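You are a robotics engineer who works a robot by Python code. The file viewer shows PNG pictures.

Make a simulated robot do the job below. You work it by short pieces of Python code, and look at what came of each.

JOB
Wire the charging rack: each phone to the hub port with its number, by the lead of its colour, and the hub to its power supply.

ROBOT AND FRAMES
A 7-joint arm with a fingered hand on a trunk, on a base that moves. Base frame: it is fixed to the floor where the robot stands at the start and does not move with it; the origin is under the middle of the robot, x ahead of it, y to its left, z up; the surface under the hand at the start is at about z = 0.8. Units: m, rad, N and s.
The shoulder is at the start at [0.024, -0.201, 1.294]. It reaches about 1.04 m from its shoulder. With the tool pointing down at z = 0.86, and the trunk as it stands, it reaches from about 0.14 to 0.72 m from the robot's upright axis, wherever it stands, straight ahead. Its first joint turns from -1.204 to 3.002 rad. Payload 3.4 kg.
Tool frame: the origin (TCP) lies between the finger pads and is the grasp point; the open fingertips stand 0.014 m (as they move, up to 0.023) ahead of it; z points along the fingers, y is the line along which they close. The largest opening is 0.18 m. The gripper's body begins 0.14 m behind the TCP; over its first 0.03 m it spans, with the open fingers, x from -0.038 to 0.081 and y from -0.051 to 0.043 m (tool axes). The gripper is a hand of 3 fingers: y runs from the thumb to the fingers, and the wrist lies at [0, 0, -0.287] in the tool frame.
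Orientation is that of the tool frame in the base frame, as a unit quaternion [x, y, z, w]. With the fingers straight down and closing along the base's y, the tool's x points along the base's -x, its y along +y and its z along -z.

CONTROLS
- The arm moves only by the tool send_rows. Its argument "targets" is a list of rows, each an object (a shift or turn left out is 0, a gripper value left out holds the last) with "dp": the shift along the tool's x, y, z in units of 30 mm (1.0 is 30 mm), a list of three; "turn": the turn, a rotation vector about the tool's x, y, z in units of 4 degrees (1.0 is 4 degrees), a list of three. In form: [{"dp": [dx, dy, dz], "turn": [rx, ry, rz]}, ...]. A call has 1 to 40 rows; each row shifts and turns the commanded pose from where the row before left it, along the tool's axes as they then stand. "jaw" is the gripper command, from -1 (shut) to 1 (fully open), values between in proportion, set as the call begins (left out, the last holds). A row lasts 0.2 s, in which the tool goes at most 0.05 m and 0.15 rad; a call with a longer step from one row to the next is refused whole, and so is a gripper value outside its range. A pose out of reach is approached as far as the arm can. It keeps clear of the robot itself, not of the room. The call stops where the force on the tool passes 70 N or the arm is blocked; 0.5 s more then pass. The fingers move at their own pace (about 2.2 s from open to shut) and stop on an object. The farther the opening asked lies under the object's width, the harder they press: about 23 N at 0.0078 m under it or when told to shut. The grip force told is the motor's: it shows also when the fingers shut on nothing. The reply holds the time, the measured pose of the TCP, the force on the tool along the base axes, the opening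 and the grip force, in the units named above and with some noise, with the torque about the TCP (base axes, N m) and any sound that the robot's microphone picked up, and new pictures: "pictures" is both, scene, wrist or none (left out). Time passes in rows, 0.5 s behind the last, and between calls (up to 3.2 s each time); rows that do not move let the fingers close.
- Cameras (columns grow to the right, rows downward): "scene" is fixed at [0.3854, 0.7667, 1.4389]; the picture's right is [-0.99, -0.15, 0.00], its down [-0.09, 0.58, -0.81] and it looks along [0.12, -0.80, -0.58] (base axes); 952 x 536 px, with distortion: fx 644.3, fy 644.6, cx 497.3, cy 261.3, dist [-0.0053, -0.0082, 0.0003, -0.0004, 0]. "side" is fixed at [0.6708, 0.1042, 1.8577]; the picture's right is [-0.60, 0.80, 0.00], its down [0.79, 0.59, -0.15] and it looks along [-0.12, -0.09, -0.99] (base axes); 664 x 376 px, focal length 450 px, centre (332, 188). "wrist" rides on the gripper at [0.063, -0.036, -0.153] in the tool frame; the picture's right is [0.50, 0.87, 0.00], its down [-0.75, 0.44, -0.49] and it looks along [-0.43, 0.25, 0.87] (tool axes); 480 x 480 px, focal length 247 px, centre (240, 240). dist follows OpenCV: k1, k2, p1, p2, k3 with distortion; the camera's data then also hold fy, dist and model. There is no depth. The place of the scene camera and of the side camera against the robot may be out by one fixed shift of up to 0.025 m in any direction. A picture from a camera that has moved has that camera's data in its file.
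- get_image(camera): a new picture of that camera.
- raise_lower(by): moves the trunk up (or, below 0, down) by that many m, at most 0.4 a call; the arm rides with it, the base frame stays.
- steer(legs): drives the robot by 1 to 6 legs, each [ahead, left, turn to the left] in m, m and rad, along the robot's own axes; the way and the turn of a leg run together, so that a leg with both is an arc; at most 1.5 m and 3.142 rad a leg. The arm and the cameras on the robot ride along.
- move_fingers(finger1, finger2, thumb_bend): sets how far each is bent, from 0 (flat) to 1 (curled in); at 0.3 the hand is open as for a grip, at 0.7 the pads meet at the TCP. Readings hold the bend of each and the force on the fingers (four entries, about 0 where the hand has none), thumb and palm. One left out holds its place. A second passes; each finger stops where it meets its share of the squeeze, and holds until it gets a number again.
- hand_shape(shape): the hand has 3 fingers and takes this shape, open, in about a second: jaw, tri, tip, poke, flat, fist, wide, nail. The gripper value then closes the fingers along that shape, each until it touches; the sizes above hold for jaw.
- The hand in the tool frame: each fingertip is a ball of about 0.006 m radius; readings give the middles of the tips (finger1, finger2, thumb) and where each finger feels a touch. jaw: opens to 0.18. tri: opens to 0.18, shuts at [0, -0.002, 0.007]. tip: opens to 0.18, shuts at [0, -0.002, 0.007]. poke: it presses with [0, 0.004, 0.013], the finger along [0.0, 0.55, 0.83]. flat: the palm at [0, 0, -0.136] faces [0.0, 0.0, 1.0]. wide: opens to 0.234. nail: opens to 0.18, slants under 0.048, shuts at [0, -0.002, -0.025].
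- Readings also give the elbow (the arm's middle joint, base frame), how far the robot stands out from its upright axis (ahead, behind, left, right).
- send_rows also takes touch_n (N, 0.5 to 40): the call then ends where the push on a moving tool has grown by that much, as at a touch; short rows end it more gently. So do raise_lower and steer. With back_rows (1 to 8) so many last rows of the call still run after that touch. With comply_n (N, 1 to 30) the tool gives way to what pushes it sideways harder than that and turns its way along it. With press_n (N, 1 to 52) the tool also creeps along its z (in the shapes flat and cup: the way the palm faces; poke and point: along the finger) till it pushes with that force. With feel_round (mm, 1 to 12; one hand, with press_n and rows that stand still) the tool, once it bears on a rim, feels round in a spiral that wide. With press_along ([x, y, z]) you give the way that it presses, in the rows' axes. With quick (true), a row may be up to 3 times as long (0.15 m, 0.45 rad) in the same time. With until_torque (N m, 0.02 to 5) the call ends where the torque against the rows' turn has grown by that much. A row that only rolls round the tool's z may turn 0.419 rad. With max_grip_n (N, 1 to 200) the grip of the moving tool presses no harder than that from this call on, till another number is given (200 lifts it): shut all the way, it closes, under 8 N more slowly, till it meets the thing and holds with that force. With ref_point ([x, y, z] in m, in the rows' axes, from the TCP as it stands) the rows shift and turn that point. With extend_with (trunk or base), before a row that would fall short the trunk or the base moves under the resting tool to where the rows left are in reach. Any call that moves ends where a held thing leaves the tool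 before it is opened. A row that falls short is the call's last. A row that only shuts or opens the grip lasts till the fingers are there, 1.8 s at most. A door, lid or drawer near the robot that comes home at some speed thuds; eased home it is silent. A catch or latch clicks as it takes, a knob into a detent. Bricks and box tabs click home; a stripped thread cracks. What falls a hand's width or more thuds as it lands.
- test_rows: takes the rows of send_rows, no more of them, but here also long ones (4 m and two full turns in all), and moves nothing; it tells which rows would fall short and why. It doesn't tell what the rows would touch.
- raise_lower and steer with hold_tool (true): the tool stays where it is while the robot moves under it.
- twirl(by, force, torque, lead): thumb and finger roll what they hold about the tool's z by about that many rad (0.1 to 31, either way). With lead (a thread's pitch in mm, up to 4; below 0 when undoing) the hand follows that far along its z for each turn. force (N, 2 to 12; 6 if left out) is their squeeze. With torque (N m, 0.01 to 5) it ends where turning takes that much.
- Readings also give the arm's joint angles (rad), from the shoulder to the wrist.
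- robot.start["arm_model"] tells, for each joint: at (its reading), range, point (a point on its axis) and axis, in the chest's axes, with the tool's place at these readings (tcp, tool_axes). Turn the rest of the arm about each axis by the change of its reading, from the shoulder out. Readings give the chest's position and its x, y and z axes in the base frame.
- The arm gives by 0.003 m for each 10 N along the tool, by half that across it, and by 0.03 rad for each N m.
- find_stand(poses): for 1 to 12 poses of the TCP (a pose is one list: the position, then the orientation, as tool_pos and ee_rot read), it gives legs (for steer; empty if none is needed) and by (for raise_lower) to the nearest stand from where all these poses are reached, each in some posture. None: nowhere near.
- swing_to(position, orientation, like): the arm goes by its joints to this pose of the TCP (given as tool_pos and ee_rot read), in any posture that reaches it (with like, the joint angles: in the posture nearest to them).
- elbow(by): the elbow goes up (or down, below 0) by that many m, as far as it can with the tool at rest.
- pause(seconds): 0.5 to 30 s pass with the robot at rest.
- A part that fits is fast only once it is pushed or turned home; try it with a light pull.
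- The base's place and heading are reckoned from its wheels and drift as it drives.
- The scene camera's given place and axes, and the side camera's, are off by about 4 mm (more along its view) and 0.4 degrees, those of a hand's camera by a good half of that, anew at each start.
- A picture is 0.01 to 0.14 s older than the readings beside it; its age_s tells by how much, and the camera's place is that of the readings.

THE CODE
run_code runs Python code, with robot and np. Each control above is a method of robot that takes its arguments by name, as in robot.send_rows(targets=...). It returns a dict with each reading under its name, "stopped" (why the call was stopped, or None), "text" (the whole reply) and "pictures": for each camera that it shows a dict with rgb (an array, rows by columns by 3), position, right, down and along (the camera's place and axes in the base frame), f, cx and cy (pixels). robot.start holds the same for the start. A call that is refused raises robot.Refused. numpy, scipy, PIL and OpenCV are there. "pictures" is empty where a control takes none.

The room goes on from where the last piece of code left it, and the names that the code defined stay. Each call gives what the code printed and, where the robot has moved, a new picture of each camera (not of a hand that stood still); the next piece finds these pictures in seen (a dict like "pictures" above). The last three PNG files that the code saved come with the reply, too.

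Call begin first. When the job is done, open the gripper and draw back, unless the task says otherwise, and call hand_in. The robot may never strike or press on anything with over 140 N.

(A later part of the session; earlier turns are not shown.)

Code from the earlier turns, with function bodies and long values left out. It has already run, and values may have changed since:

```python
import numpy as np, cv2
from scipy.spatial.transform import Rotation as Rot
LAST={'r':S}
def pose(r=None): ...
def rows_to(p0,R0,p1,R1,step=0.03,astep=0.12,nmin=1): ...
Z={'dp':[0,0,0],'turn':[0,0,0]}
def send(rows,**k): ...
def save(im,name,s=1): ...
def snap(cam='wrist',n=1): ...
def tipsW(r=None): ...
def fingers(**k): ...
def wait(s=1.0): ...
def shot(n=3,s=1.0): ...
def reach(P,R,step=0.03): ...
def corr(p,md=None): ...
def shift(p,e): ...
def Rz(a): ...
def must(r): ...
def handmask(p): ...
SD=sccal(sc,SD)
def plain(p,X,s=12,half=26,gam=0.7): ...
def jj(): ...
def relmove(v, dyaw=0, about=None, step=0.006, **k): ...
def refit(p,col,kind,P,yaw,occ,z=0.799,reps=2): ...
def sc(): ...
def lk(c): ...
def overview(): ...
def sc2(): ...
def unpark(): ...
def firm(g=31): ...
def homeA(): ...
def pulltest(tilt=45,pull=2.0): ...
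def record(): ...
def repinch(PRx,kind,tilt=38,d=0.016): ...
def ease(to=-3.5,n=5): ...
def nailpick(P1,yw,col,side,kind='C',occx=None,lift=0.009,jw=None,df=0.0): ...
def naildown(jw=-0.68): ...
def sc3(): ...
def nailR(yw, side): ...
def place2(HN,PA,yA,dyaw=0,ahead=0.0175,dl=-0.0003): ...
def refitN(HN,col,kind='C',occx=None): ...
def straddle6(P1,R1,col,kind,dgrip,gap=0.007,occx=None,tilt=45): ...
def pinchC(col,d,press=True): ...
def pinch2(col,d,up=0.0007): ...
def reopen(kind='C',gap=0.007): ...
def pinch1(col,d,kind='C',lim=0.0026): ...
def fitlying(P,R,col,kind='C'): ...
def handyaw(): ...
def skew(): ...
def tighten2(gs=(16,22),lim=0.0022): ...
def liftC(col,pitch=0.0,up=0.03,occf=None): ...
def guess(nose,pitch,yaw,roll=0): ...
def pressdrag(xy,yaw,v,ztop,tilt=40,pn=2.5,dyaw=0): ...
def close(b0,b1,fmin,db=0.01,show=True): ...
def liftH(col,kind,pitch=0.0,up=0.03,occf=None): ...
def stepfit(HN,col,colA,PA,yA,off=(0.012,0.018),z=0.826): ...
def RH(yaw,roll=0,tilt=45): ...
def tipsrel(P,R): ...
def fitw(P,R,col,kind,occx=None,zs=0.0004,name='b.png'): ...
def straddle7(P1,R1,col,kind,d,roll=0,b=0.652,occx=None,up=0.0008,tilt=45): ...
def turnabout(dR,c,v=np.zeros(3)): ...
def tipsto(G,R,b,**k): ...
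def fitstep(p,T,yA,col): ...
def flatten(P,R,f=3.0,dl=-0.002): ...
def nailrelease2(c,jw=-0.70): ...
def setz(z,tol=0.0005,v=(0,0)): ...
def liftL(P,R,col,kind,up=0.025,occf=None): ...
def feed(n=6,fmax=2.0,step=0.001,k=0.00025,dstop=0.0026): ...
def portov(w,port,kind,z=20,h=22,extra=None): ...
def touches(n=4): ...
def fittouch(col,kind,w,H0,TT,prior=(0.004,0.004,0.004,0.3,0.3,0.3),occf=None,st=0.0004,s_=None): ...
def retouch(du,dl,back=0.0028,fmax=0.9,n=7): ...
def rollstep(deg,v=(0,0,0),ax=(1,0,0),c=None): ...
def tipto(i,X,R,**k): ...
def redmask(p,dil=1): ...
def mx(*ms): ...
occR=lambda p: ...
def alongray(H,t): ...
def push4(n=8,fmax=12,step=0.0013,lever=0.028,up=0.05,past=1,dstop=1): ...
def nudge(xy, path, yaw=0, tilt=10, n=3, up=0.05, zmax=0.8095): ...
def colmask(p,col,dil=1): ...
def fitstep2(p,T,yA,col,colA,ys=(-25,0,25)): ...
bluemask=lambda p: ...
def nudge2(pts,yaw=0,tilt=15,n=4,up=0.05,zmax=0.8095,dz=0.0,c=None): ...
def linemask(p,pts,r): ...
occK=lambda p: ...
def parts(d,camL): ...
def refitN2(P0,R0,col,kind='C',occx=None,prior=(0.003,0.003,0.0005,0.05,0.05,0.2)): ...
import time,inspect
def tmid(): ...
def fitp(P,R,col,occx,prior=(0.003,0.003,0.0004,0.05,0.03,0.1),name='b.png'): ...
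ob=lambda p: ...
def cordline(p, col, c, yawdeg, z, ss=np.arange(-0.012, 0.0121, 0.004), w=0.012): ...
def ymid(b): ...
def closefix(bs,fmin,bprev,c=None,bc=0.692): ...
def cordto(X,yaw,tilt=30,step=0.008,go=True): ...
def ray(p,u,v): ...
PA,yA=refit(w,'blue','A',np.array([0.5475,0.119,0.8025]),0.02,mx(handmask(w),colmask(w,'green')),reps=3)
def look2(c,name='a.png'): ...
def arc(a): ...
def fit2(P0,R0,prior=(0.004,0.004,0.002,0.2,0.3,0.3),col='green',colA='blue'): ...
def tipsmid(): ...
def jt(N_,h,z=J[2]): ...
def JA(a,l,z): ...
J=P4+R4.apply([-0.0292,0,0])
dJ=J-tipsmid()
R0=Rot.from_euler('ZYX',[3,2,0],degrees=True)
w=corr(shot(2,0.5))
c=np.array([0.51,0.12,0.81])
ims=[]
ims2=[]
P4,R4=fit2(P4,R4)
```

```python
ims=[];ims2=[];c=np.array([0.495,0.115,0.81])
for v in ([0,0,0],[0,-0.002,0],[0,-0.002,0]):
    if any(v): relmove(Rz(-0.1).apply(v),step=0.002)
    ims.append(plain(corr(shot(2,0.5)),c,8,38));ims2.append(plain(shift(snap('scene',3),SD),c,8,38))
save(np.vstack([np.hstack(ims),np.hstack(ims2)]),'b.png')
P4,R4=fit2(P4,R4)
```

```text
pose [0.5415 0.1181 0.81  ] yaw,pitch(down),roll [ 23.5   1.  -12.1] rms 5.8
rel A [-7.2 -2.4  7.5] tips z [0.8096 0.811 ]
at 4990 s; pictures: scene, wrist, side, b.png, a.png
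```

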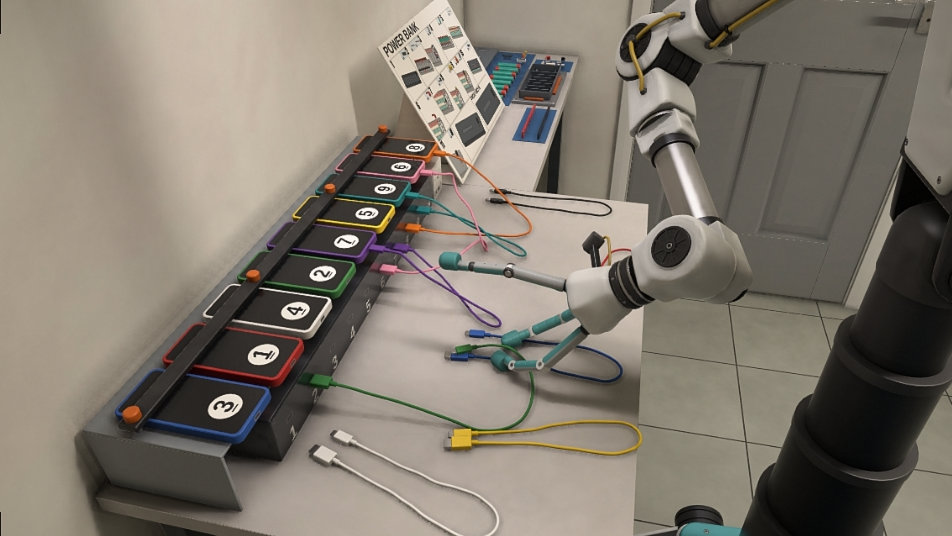

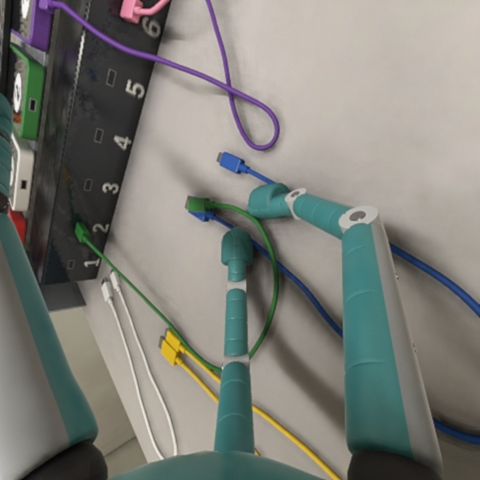

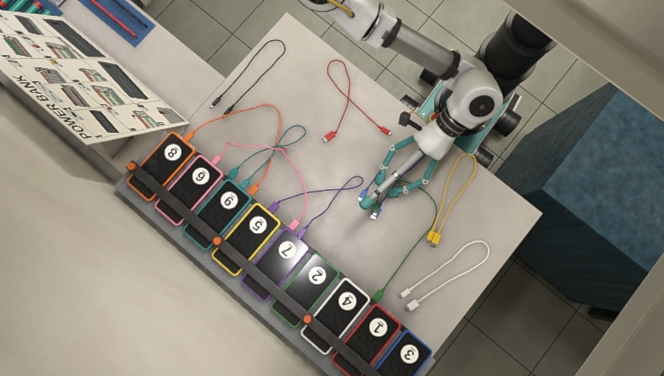

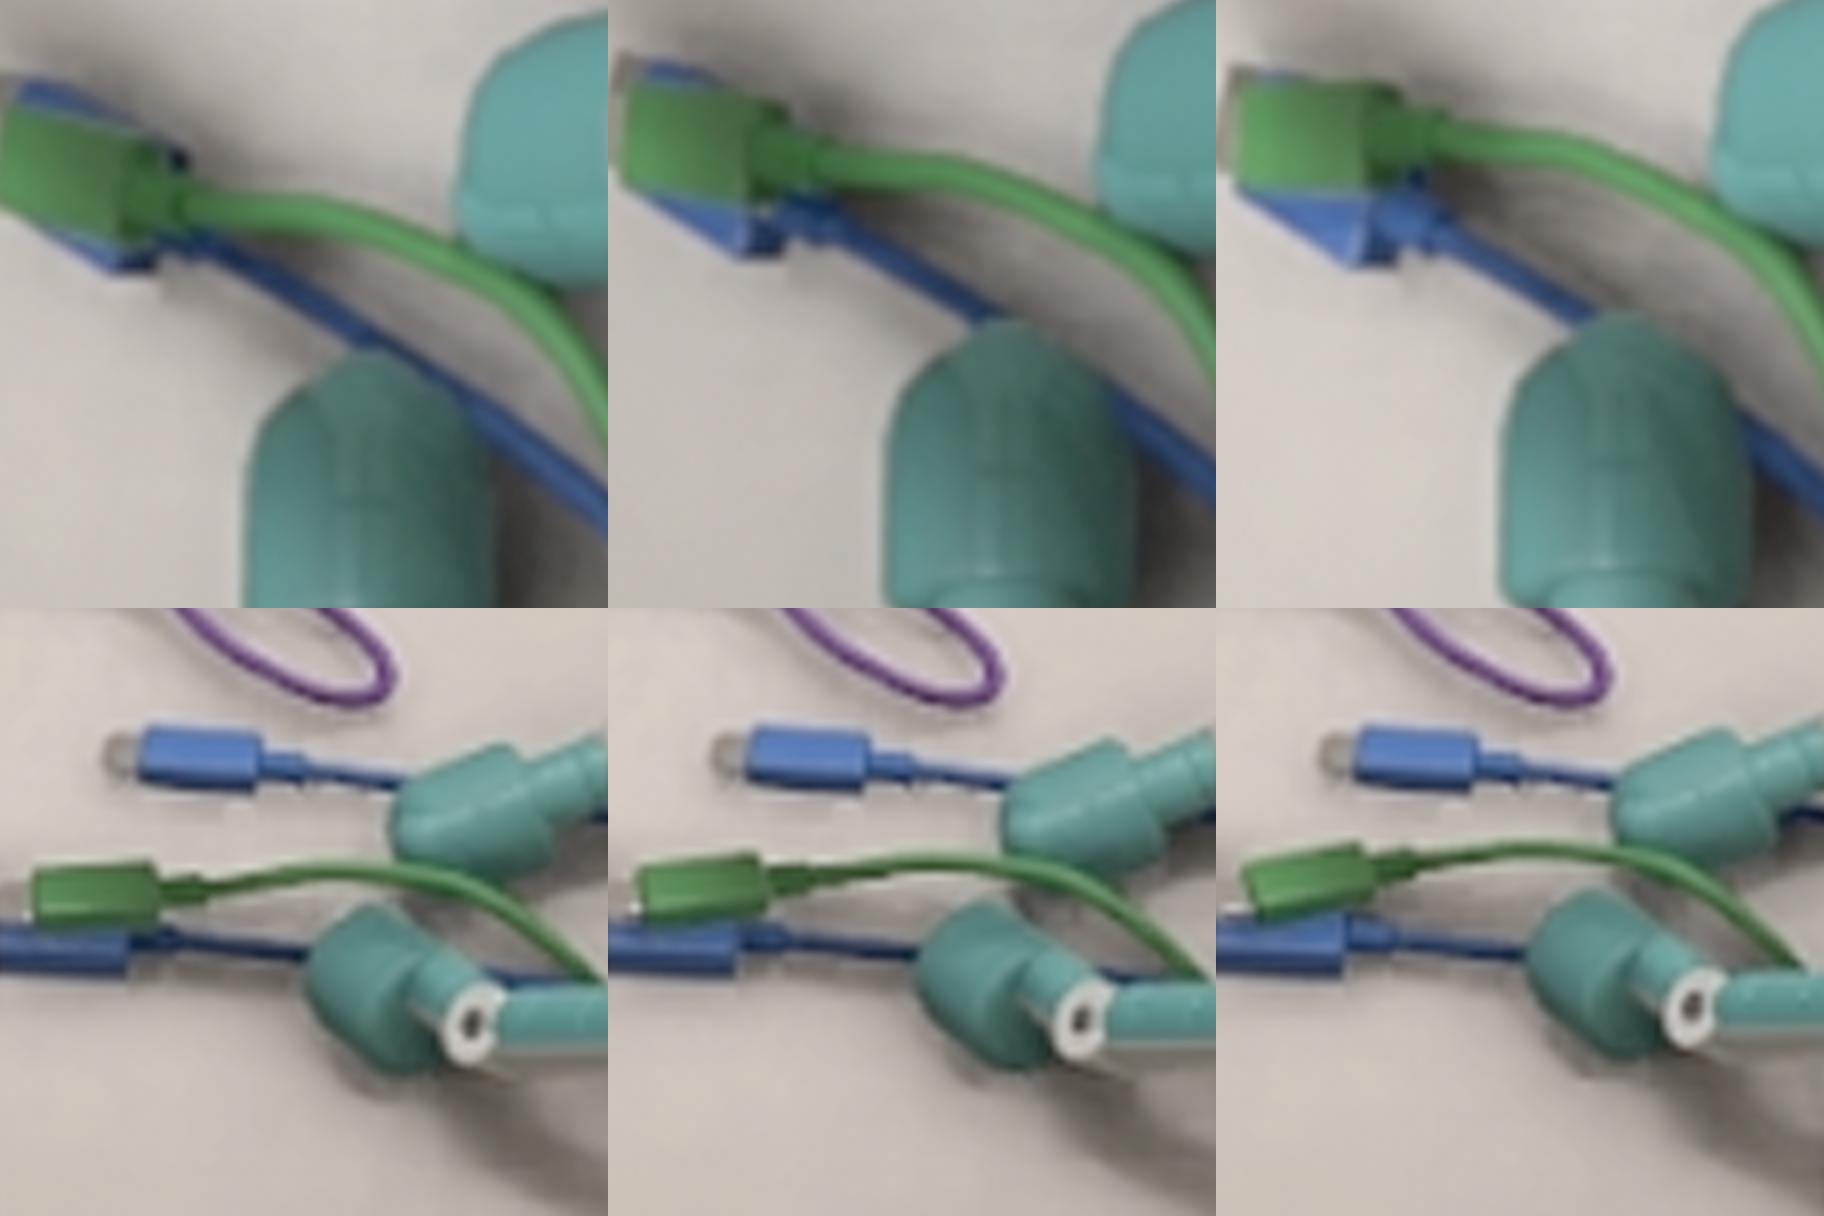

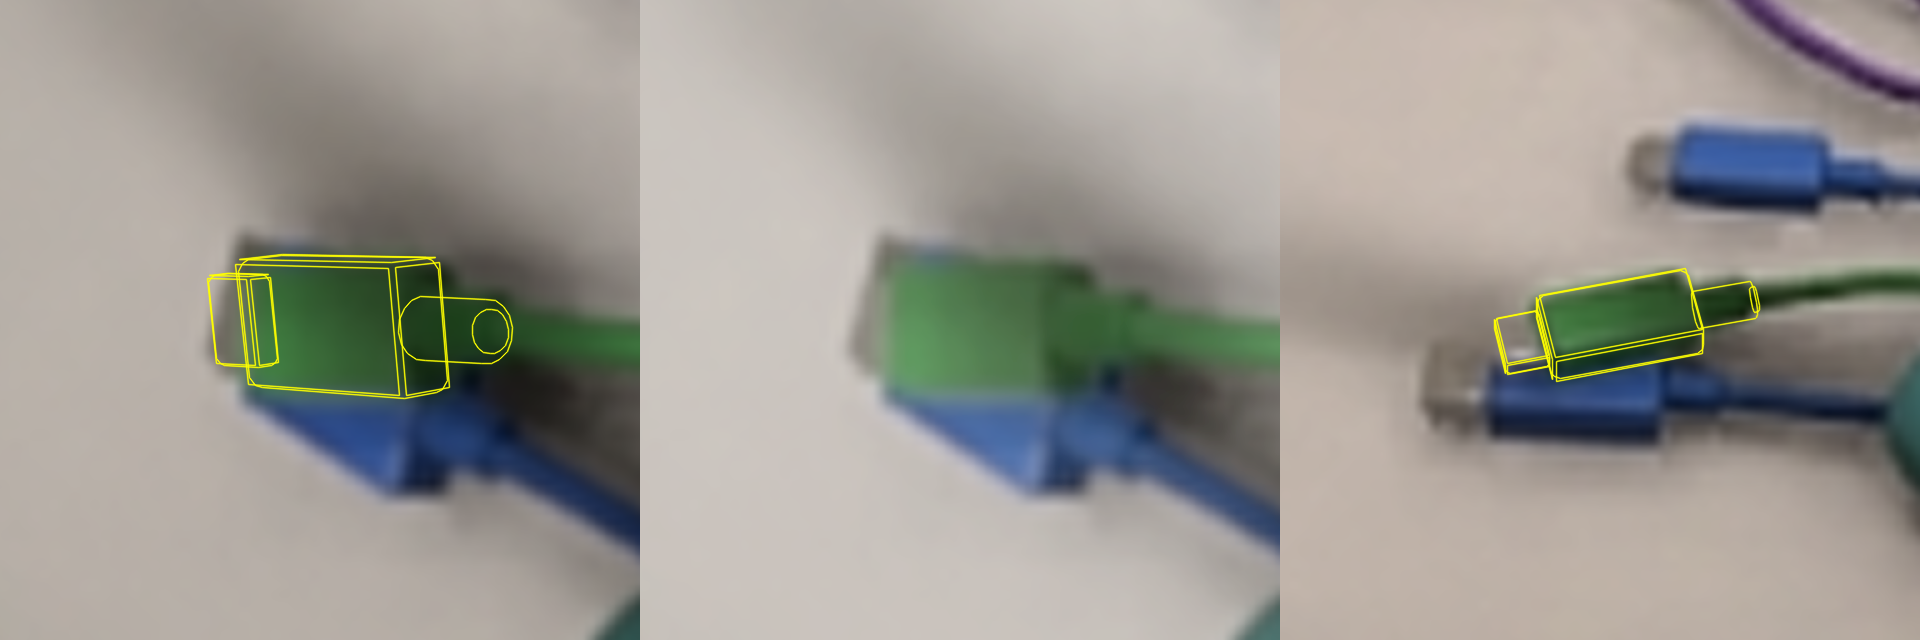

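```python
t0=time.time()
relmove(Rz(-0.1).apply([0,0.016,0]),step=0.002);P4,R4=fit2(P4,Rz(-0.05))
wait(30);wait(30);print(time.time()-t0)
ims=[];ims2=[];c=np.array([0.495,0.12,0.81])
for v in ([0,0,0],[0,-0.003,0],[0,-0.003,0]):
    if any(v): relmove(Rz(-0.1).apply(v),step=0.002)
    ims.append(plain(corr(shot(2,0.5)),c,8,38));ims2.append(plain(shift(snap('scene',3),SD),c,8,38))
save(np.vstack([np.hstack(ims),np.hstack(ims2)]),'b.png')
P4,R4=fit2(P4,R4)
```

```text
pose [0.544  0.1243 0.8108] yaw,pitch(down),roll [-2.  -2.3  2.9] rms 5.8
rel A [-4.2  3.6  8.3] tips z [0.8103 0.8114]
111.52863264083862
pose [0.5426 0.1234 0.8103] yaw,pitch(down),roll [ 3.4 -2.1  2.9] rms 5.8
rel A [-5.7  2.7  7.8] tips z [0.8088 0.8094]
at 5057 s; pictures: scene, wrist, side, b.png, a.png
```

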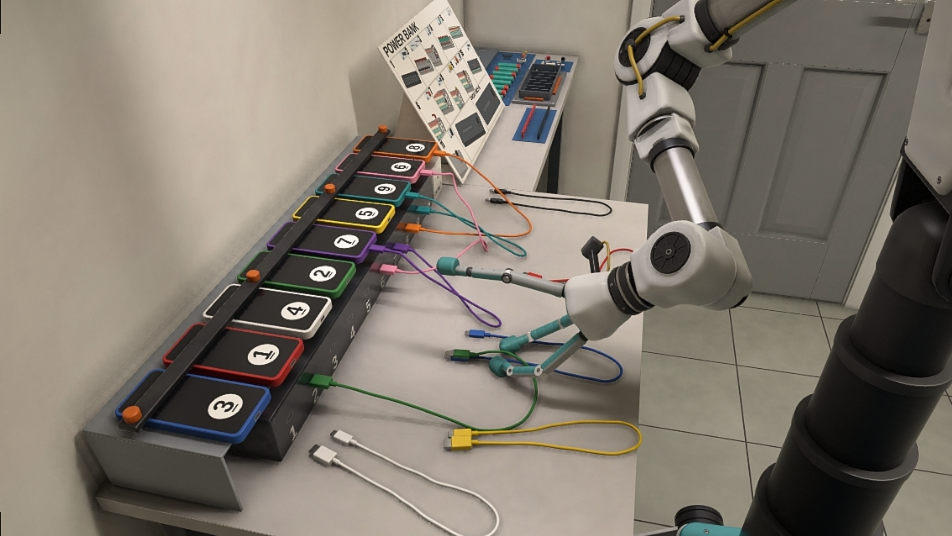

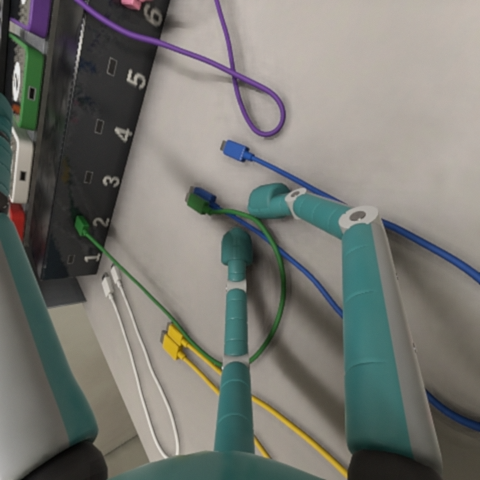

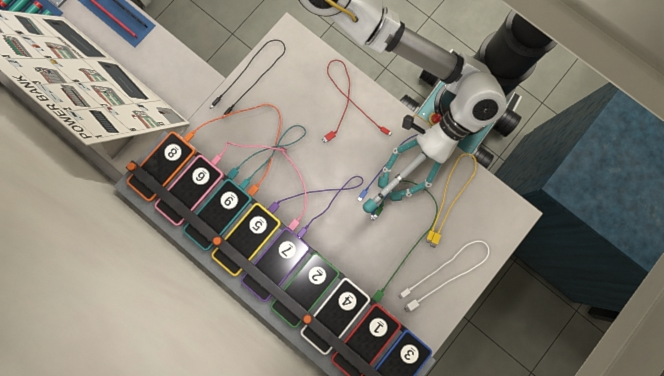

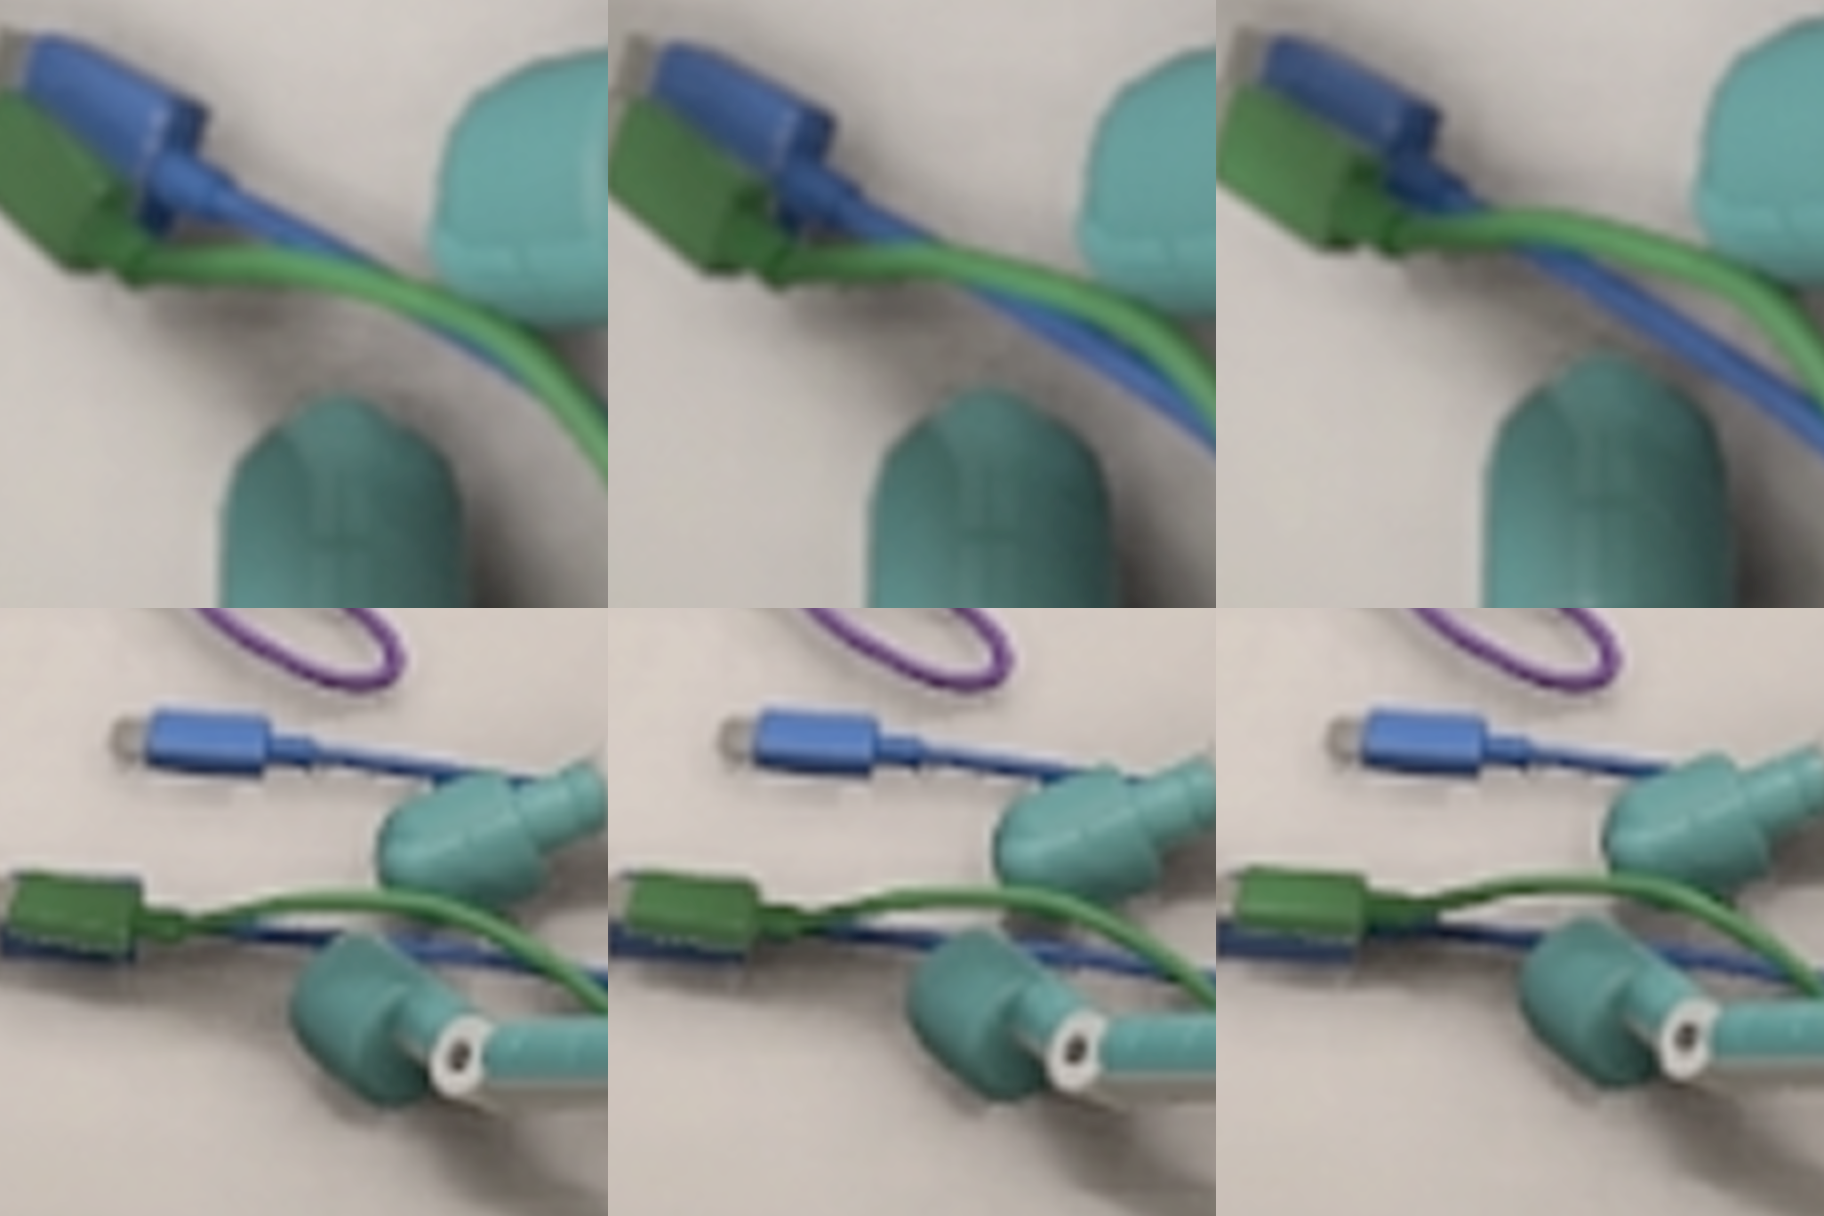

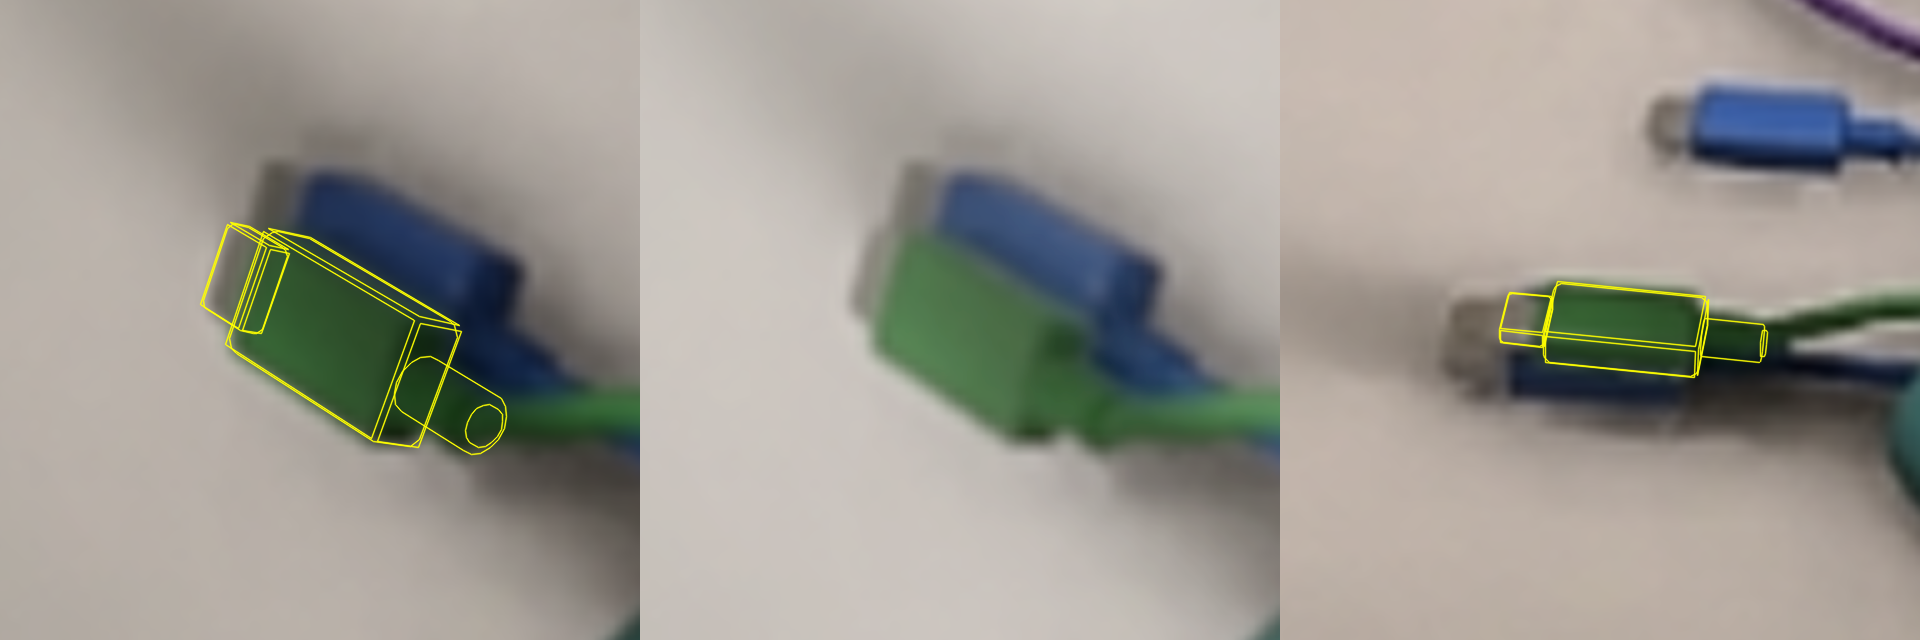

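```python
ims=[];ims2=[];c=np.array([0.495,0.12,0.81])
for v in ([0,-0.0025,0],[0,-0.0025,0]):
    if any(v): relmove(Rz(-0.1).apply(v),step=0.002)
    ims.append(plain(corr(shot(2,0.5)),c,8,38));ims2.append(plain(shift(snap('scene',3),SD),c,8,38))
save(np.vstack([np.hstack(ims),np.hstack(ims2)]),'b.png')
P4,R4=fit2(P4,R4);print(tipsW().round(4))
```

```text
pose [0.5437 0.1218 0.81  ] yaw,pitch(down),roll [12.9 -1.2 -4.2] rms 5.7
rel A [-4.7  1.1  7.5] tips z [0.8094 0.81  ]
[[0.4777 0.0952 0.8094]
 [0.483  0.1193 0.81  ]
 [0.5604 0.0913 0.9328]]
at 5061 s; pictures: scene, wrist, side, b.png, a.png
```

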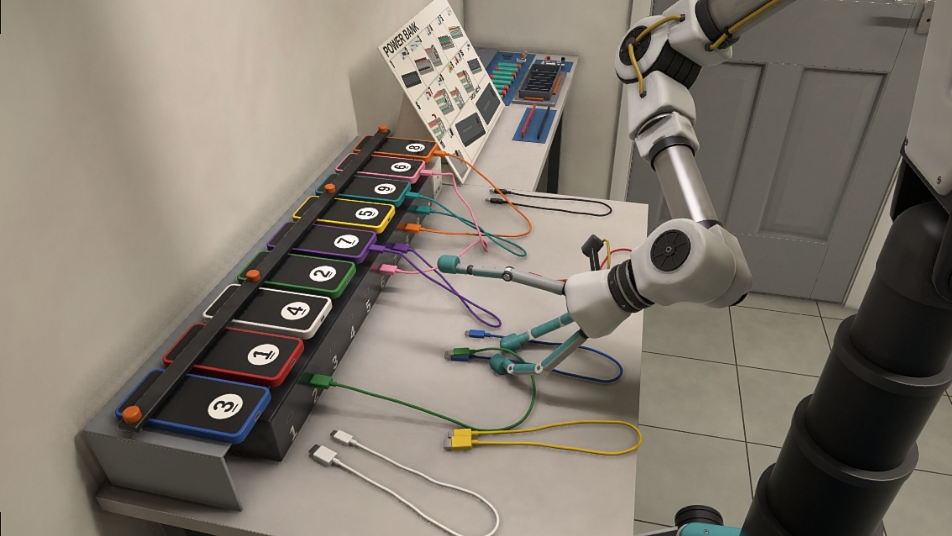

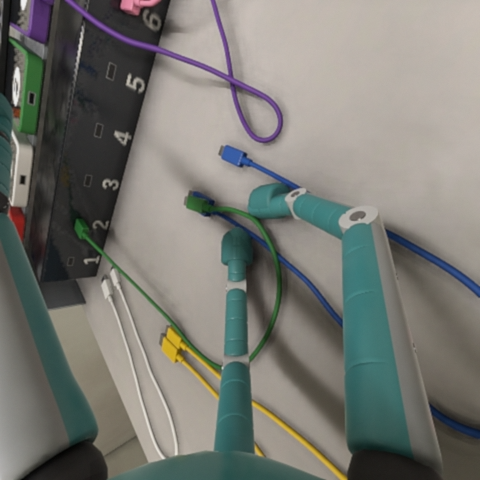

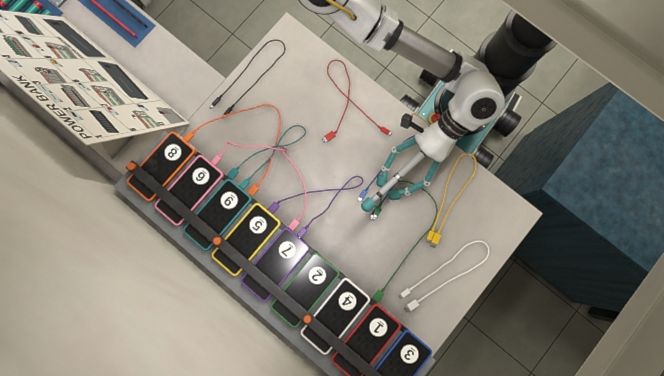

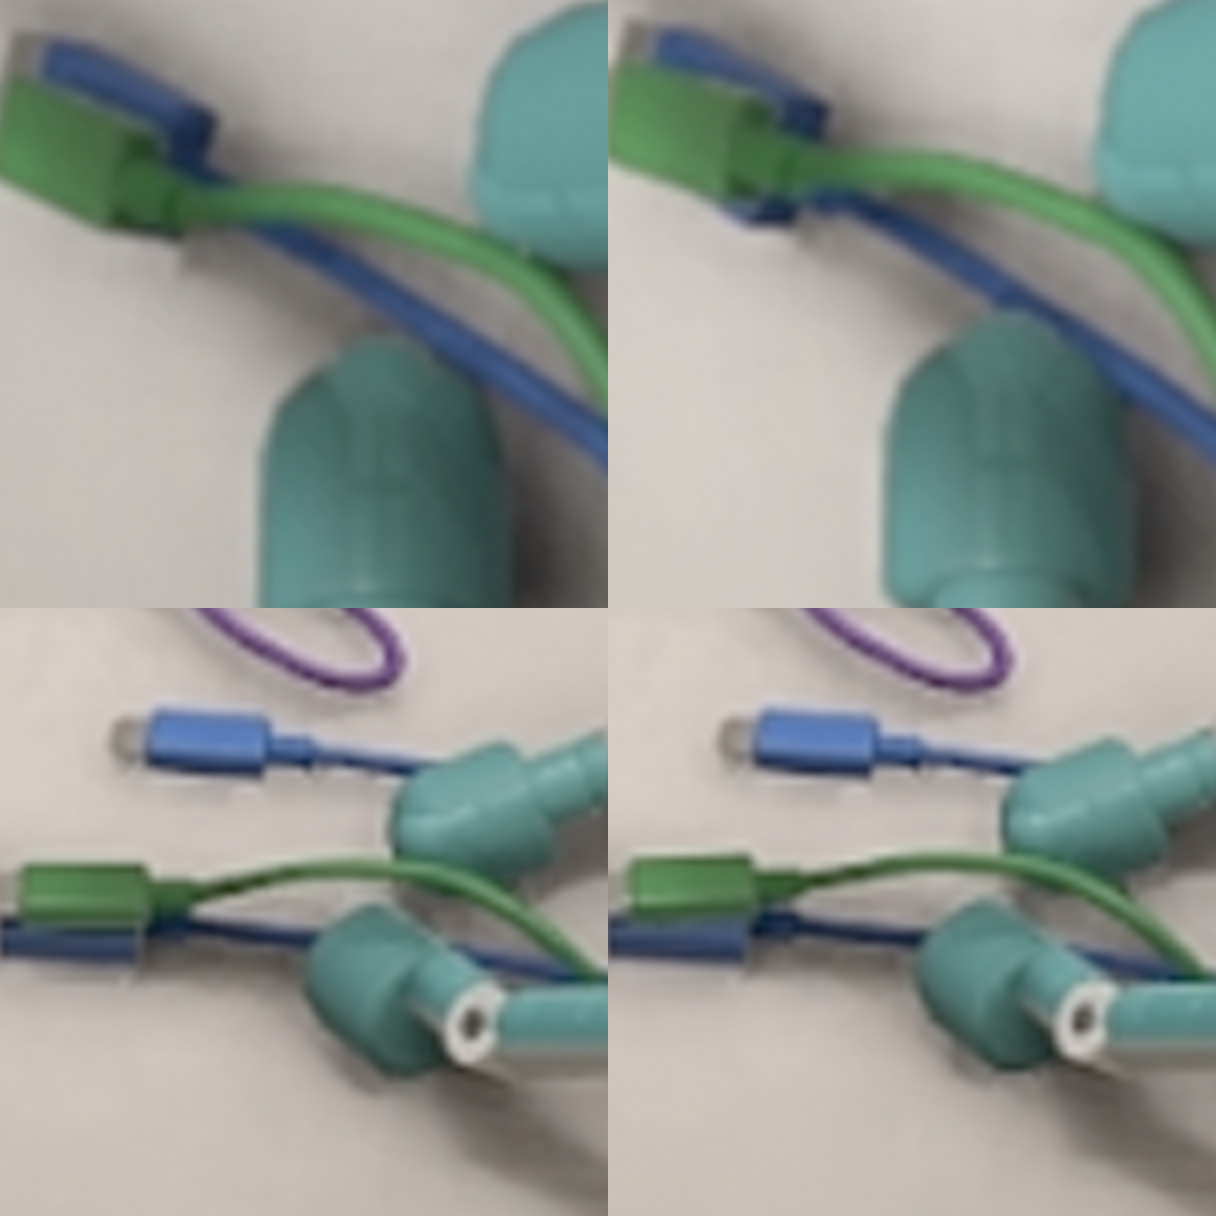

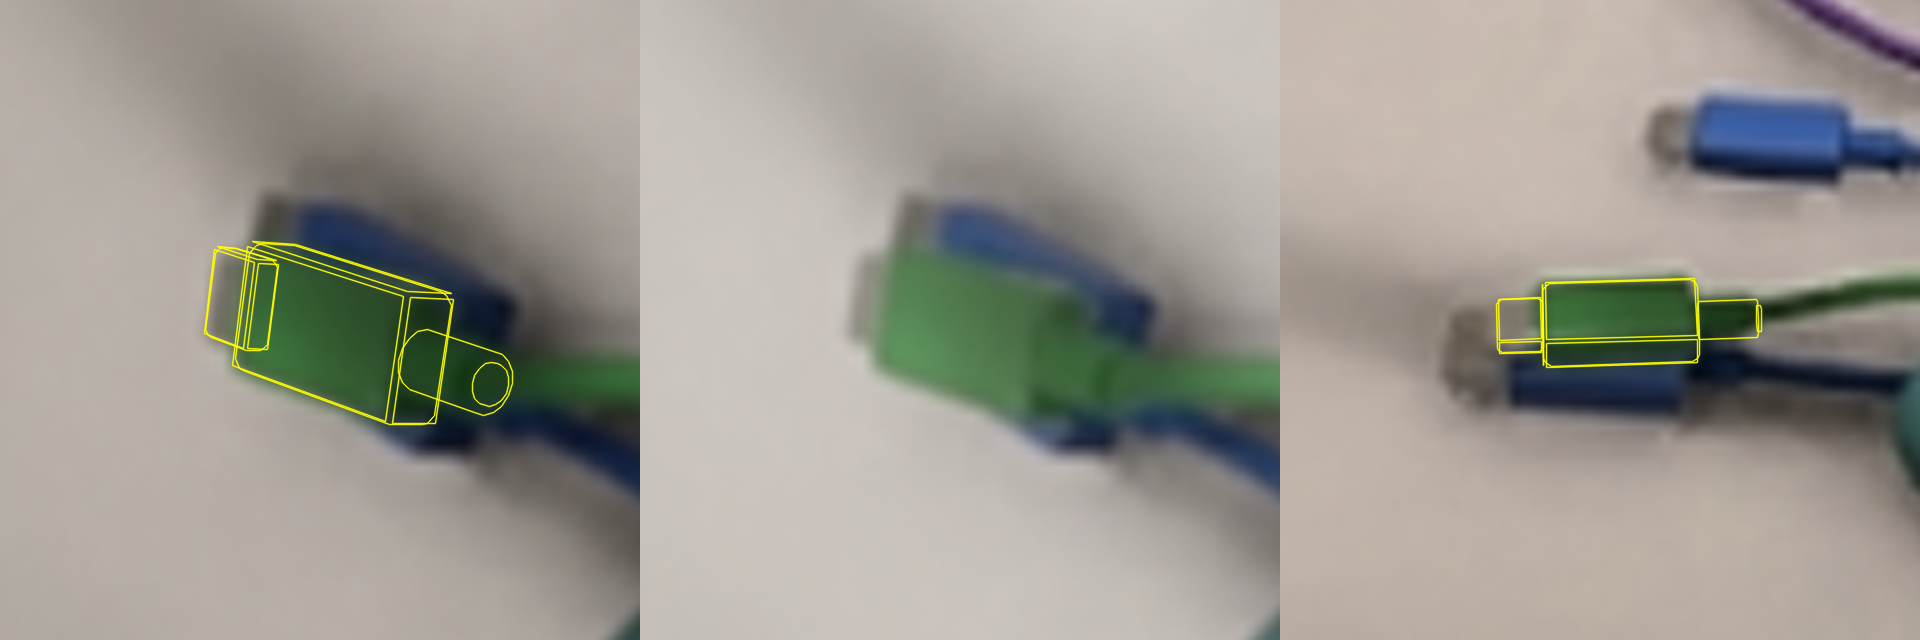

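```python
def tipT(i): return np.array(LAST['r']['fingertips'][i])
def pivot(i,X,R,step=0.004,astep=0.04):
    # turn to R keeping fingertip i at X
    P0_,R0_=pose();b=tipT(i);X0=P0_+R0_.apply(b);rv=(R0_.inv()*R).as_rotvec();n=int(max(np.ceil(np.linalg.norm(rv)/astep),np.ceil(np.linalg.norm(X-X0)/step),1));rows=[];Pp,Rp=P0_,R0_
    for k in range(1,n+1):
        Rk=R0_*Rot.from_rotvec(rv*k/n);Pk=X0+(X-X0)*k/n-Rk.apply(b);rows+=rows_to(Pp,Rp,Pk,Rk,1,1);Pp,Rp=Pk,Rk
    return must(send(rows+[Z]))
relmove([0,0.002,0.0005],step=0.002)
fingers(finger2=0.64)
X=tipsW()[0];C_=P4+R4.apply([-0.0105,0,0]);d=(C_-X)[:2];psi=np.degrees(np.arctan2(d[1],d[0])-np.arcsin(tipT(0)[0]/np.linalg.norm(d)));print(X,C_,psi)
print(reach(X-RH(psi,0,10).apply(tipT(0)),RH(psi,0,10)))
pivot(0,X,RH((psi-10)/2,0,36));P4,R4=fit2(P4,R4);print(tipsW().round(4))
pivot(0,X,RH(psi,0,24));P4,R4=fit2(P4,R4);print(tipsW().round(4));jj()
```

```text
[0.4779 0.0961 0.81  ] [0.5335 0.1195 0.8098] 11.082970843446587
(True, 'every row is in reach')
pose [0.5443 0.1218 0.8104] yaw,pitch(down),roll [15.5  0.2 -3.4] rms 6.9
rel A [-4.1  1.1  7.9] tips z [0.8108 0.8093]
[[0.4784 0.0963 0.8108]
 [0.4768 0.1254 0.8093]
 [0.5837 0.1095 0.9149]]
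pose [0.5432 0.1214 0.8105] yaw,pitch(down),roll [16.8  0.1 -0.8] rms 5.9
rel A [-5.2  0.8  8. ] tips z [0.8114 0.8102]
[[0.4758 0.0942 0.8114]
 [0.4689 0.1225 0.8102]
 [0.5969 0.1286 0.8905]]
q [1.1, 0.64, -2.06, 2.1, 0.35, -1.2, -1.44] elbow [0.33, -0.25, 1.21]
at 5068 s; pictures: scene, wrist, side, a.png
```

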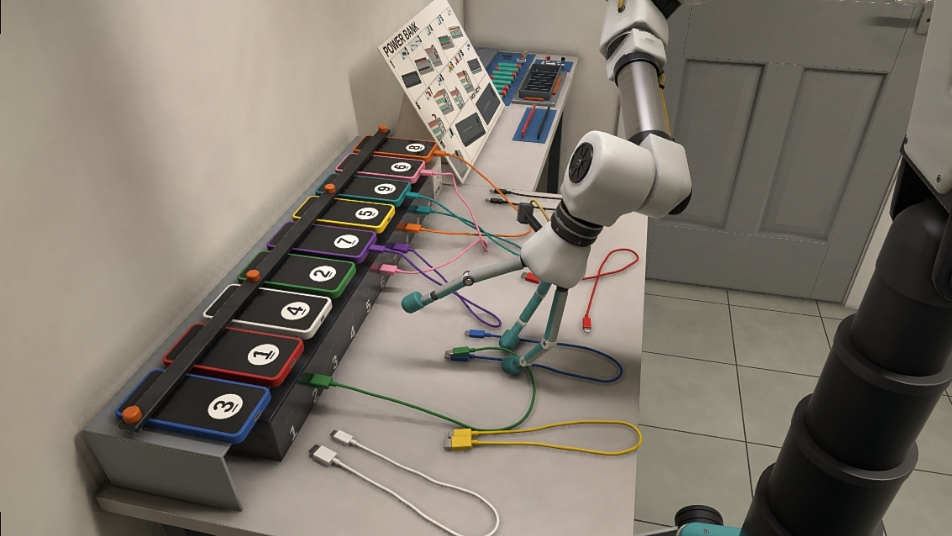

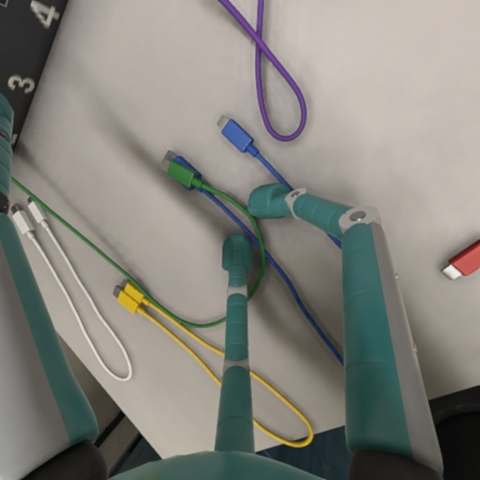

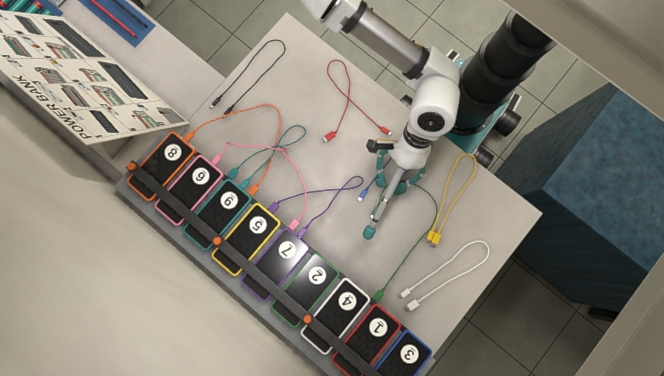

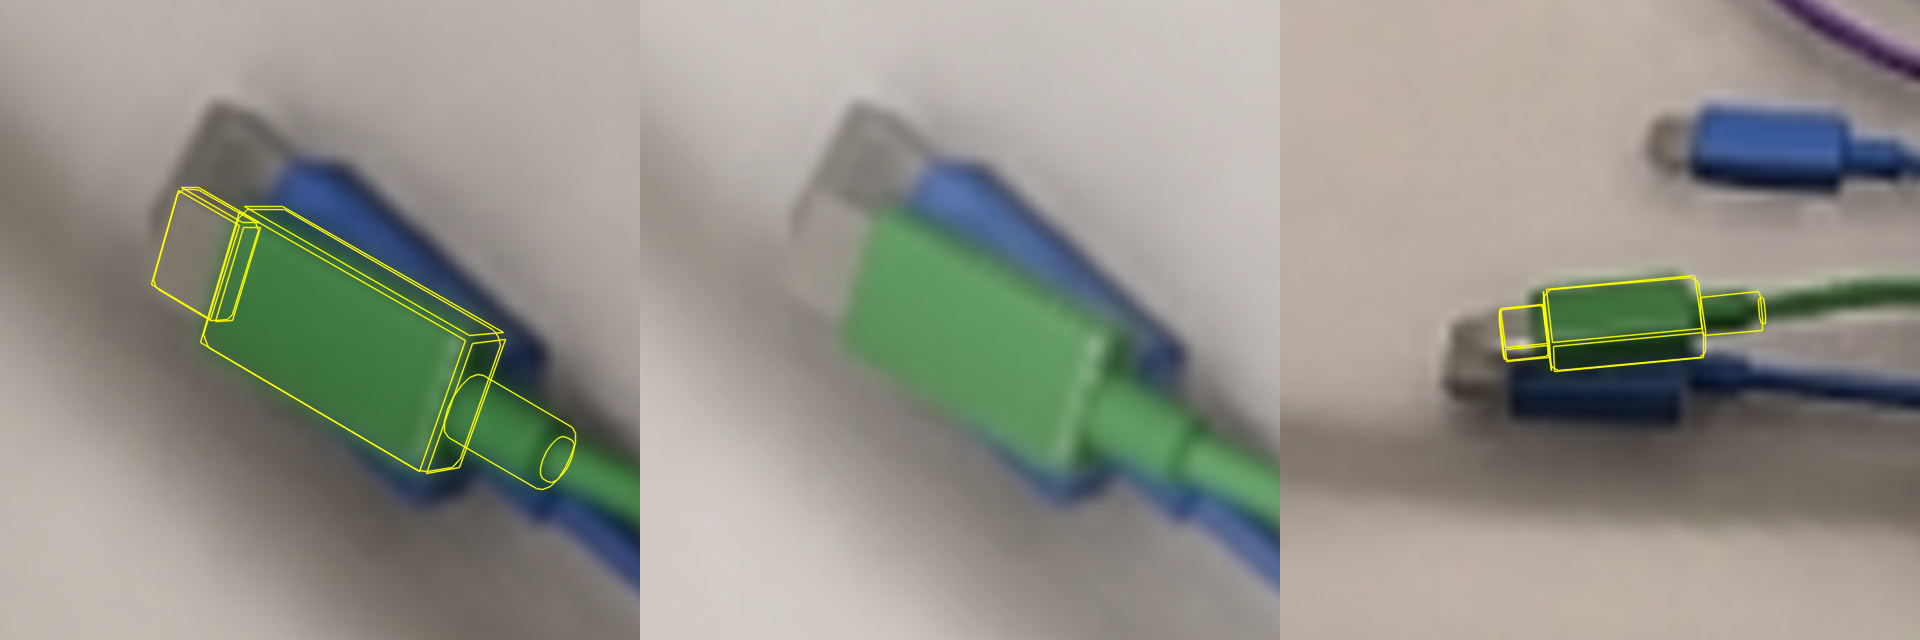

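```python
def thumbF(): return LAST['r']['finger forces'][4]
X=tipsW()[0]+[0.0005,0.003,-0.001];pivot(0,X,RH(psi,0,24))
for i in range(3): fingers(thumb_bend=0.5)
print(np.array(LAST['r']['fingertips']).round(4),tipsW().round(4))
P4,R4=fit2(P4,R4);C_=P4+R4.apply([-0.0105,0,0]);print(C_)
```

```text
[[ 0.0135  0.008   0.0066]
 [-0.0168  0.0101  0.007 ]
 [ 0.0003 -0.0506  0.007 ]] [[0.4785 0.0976 0.8088]
 [0.471  0.1269 0.8076]
 [0.5288 0.1209 0.8321]]
pose [0.545  0.1207 0.8096] yaw,pitch(down),roll [ 13.4   0.4 -13. ] rms 7.0
rel A [-3.4 -0.1  7.1] tips z [0.8088 0.8076]
[0.5348 0.1183 0.8097]
at 5073 s; pictures: scene, wrist, side, a.png
```

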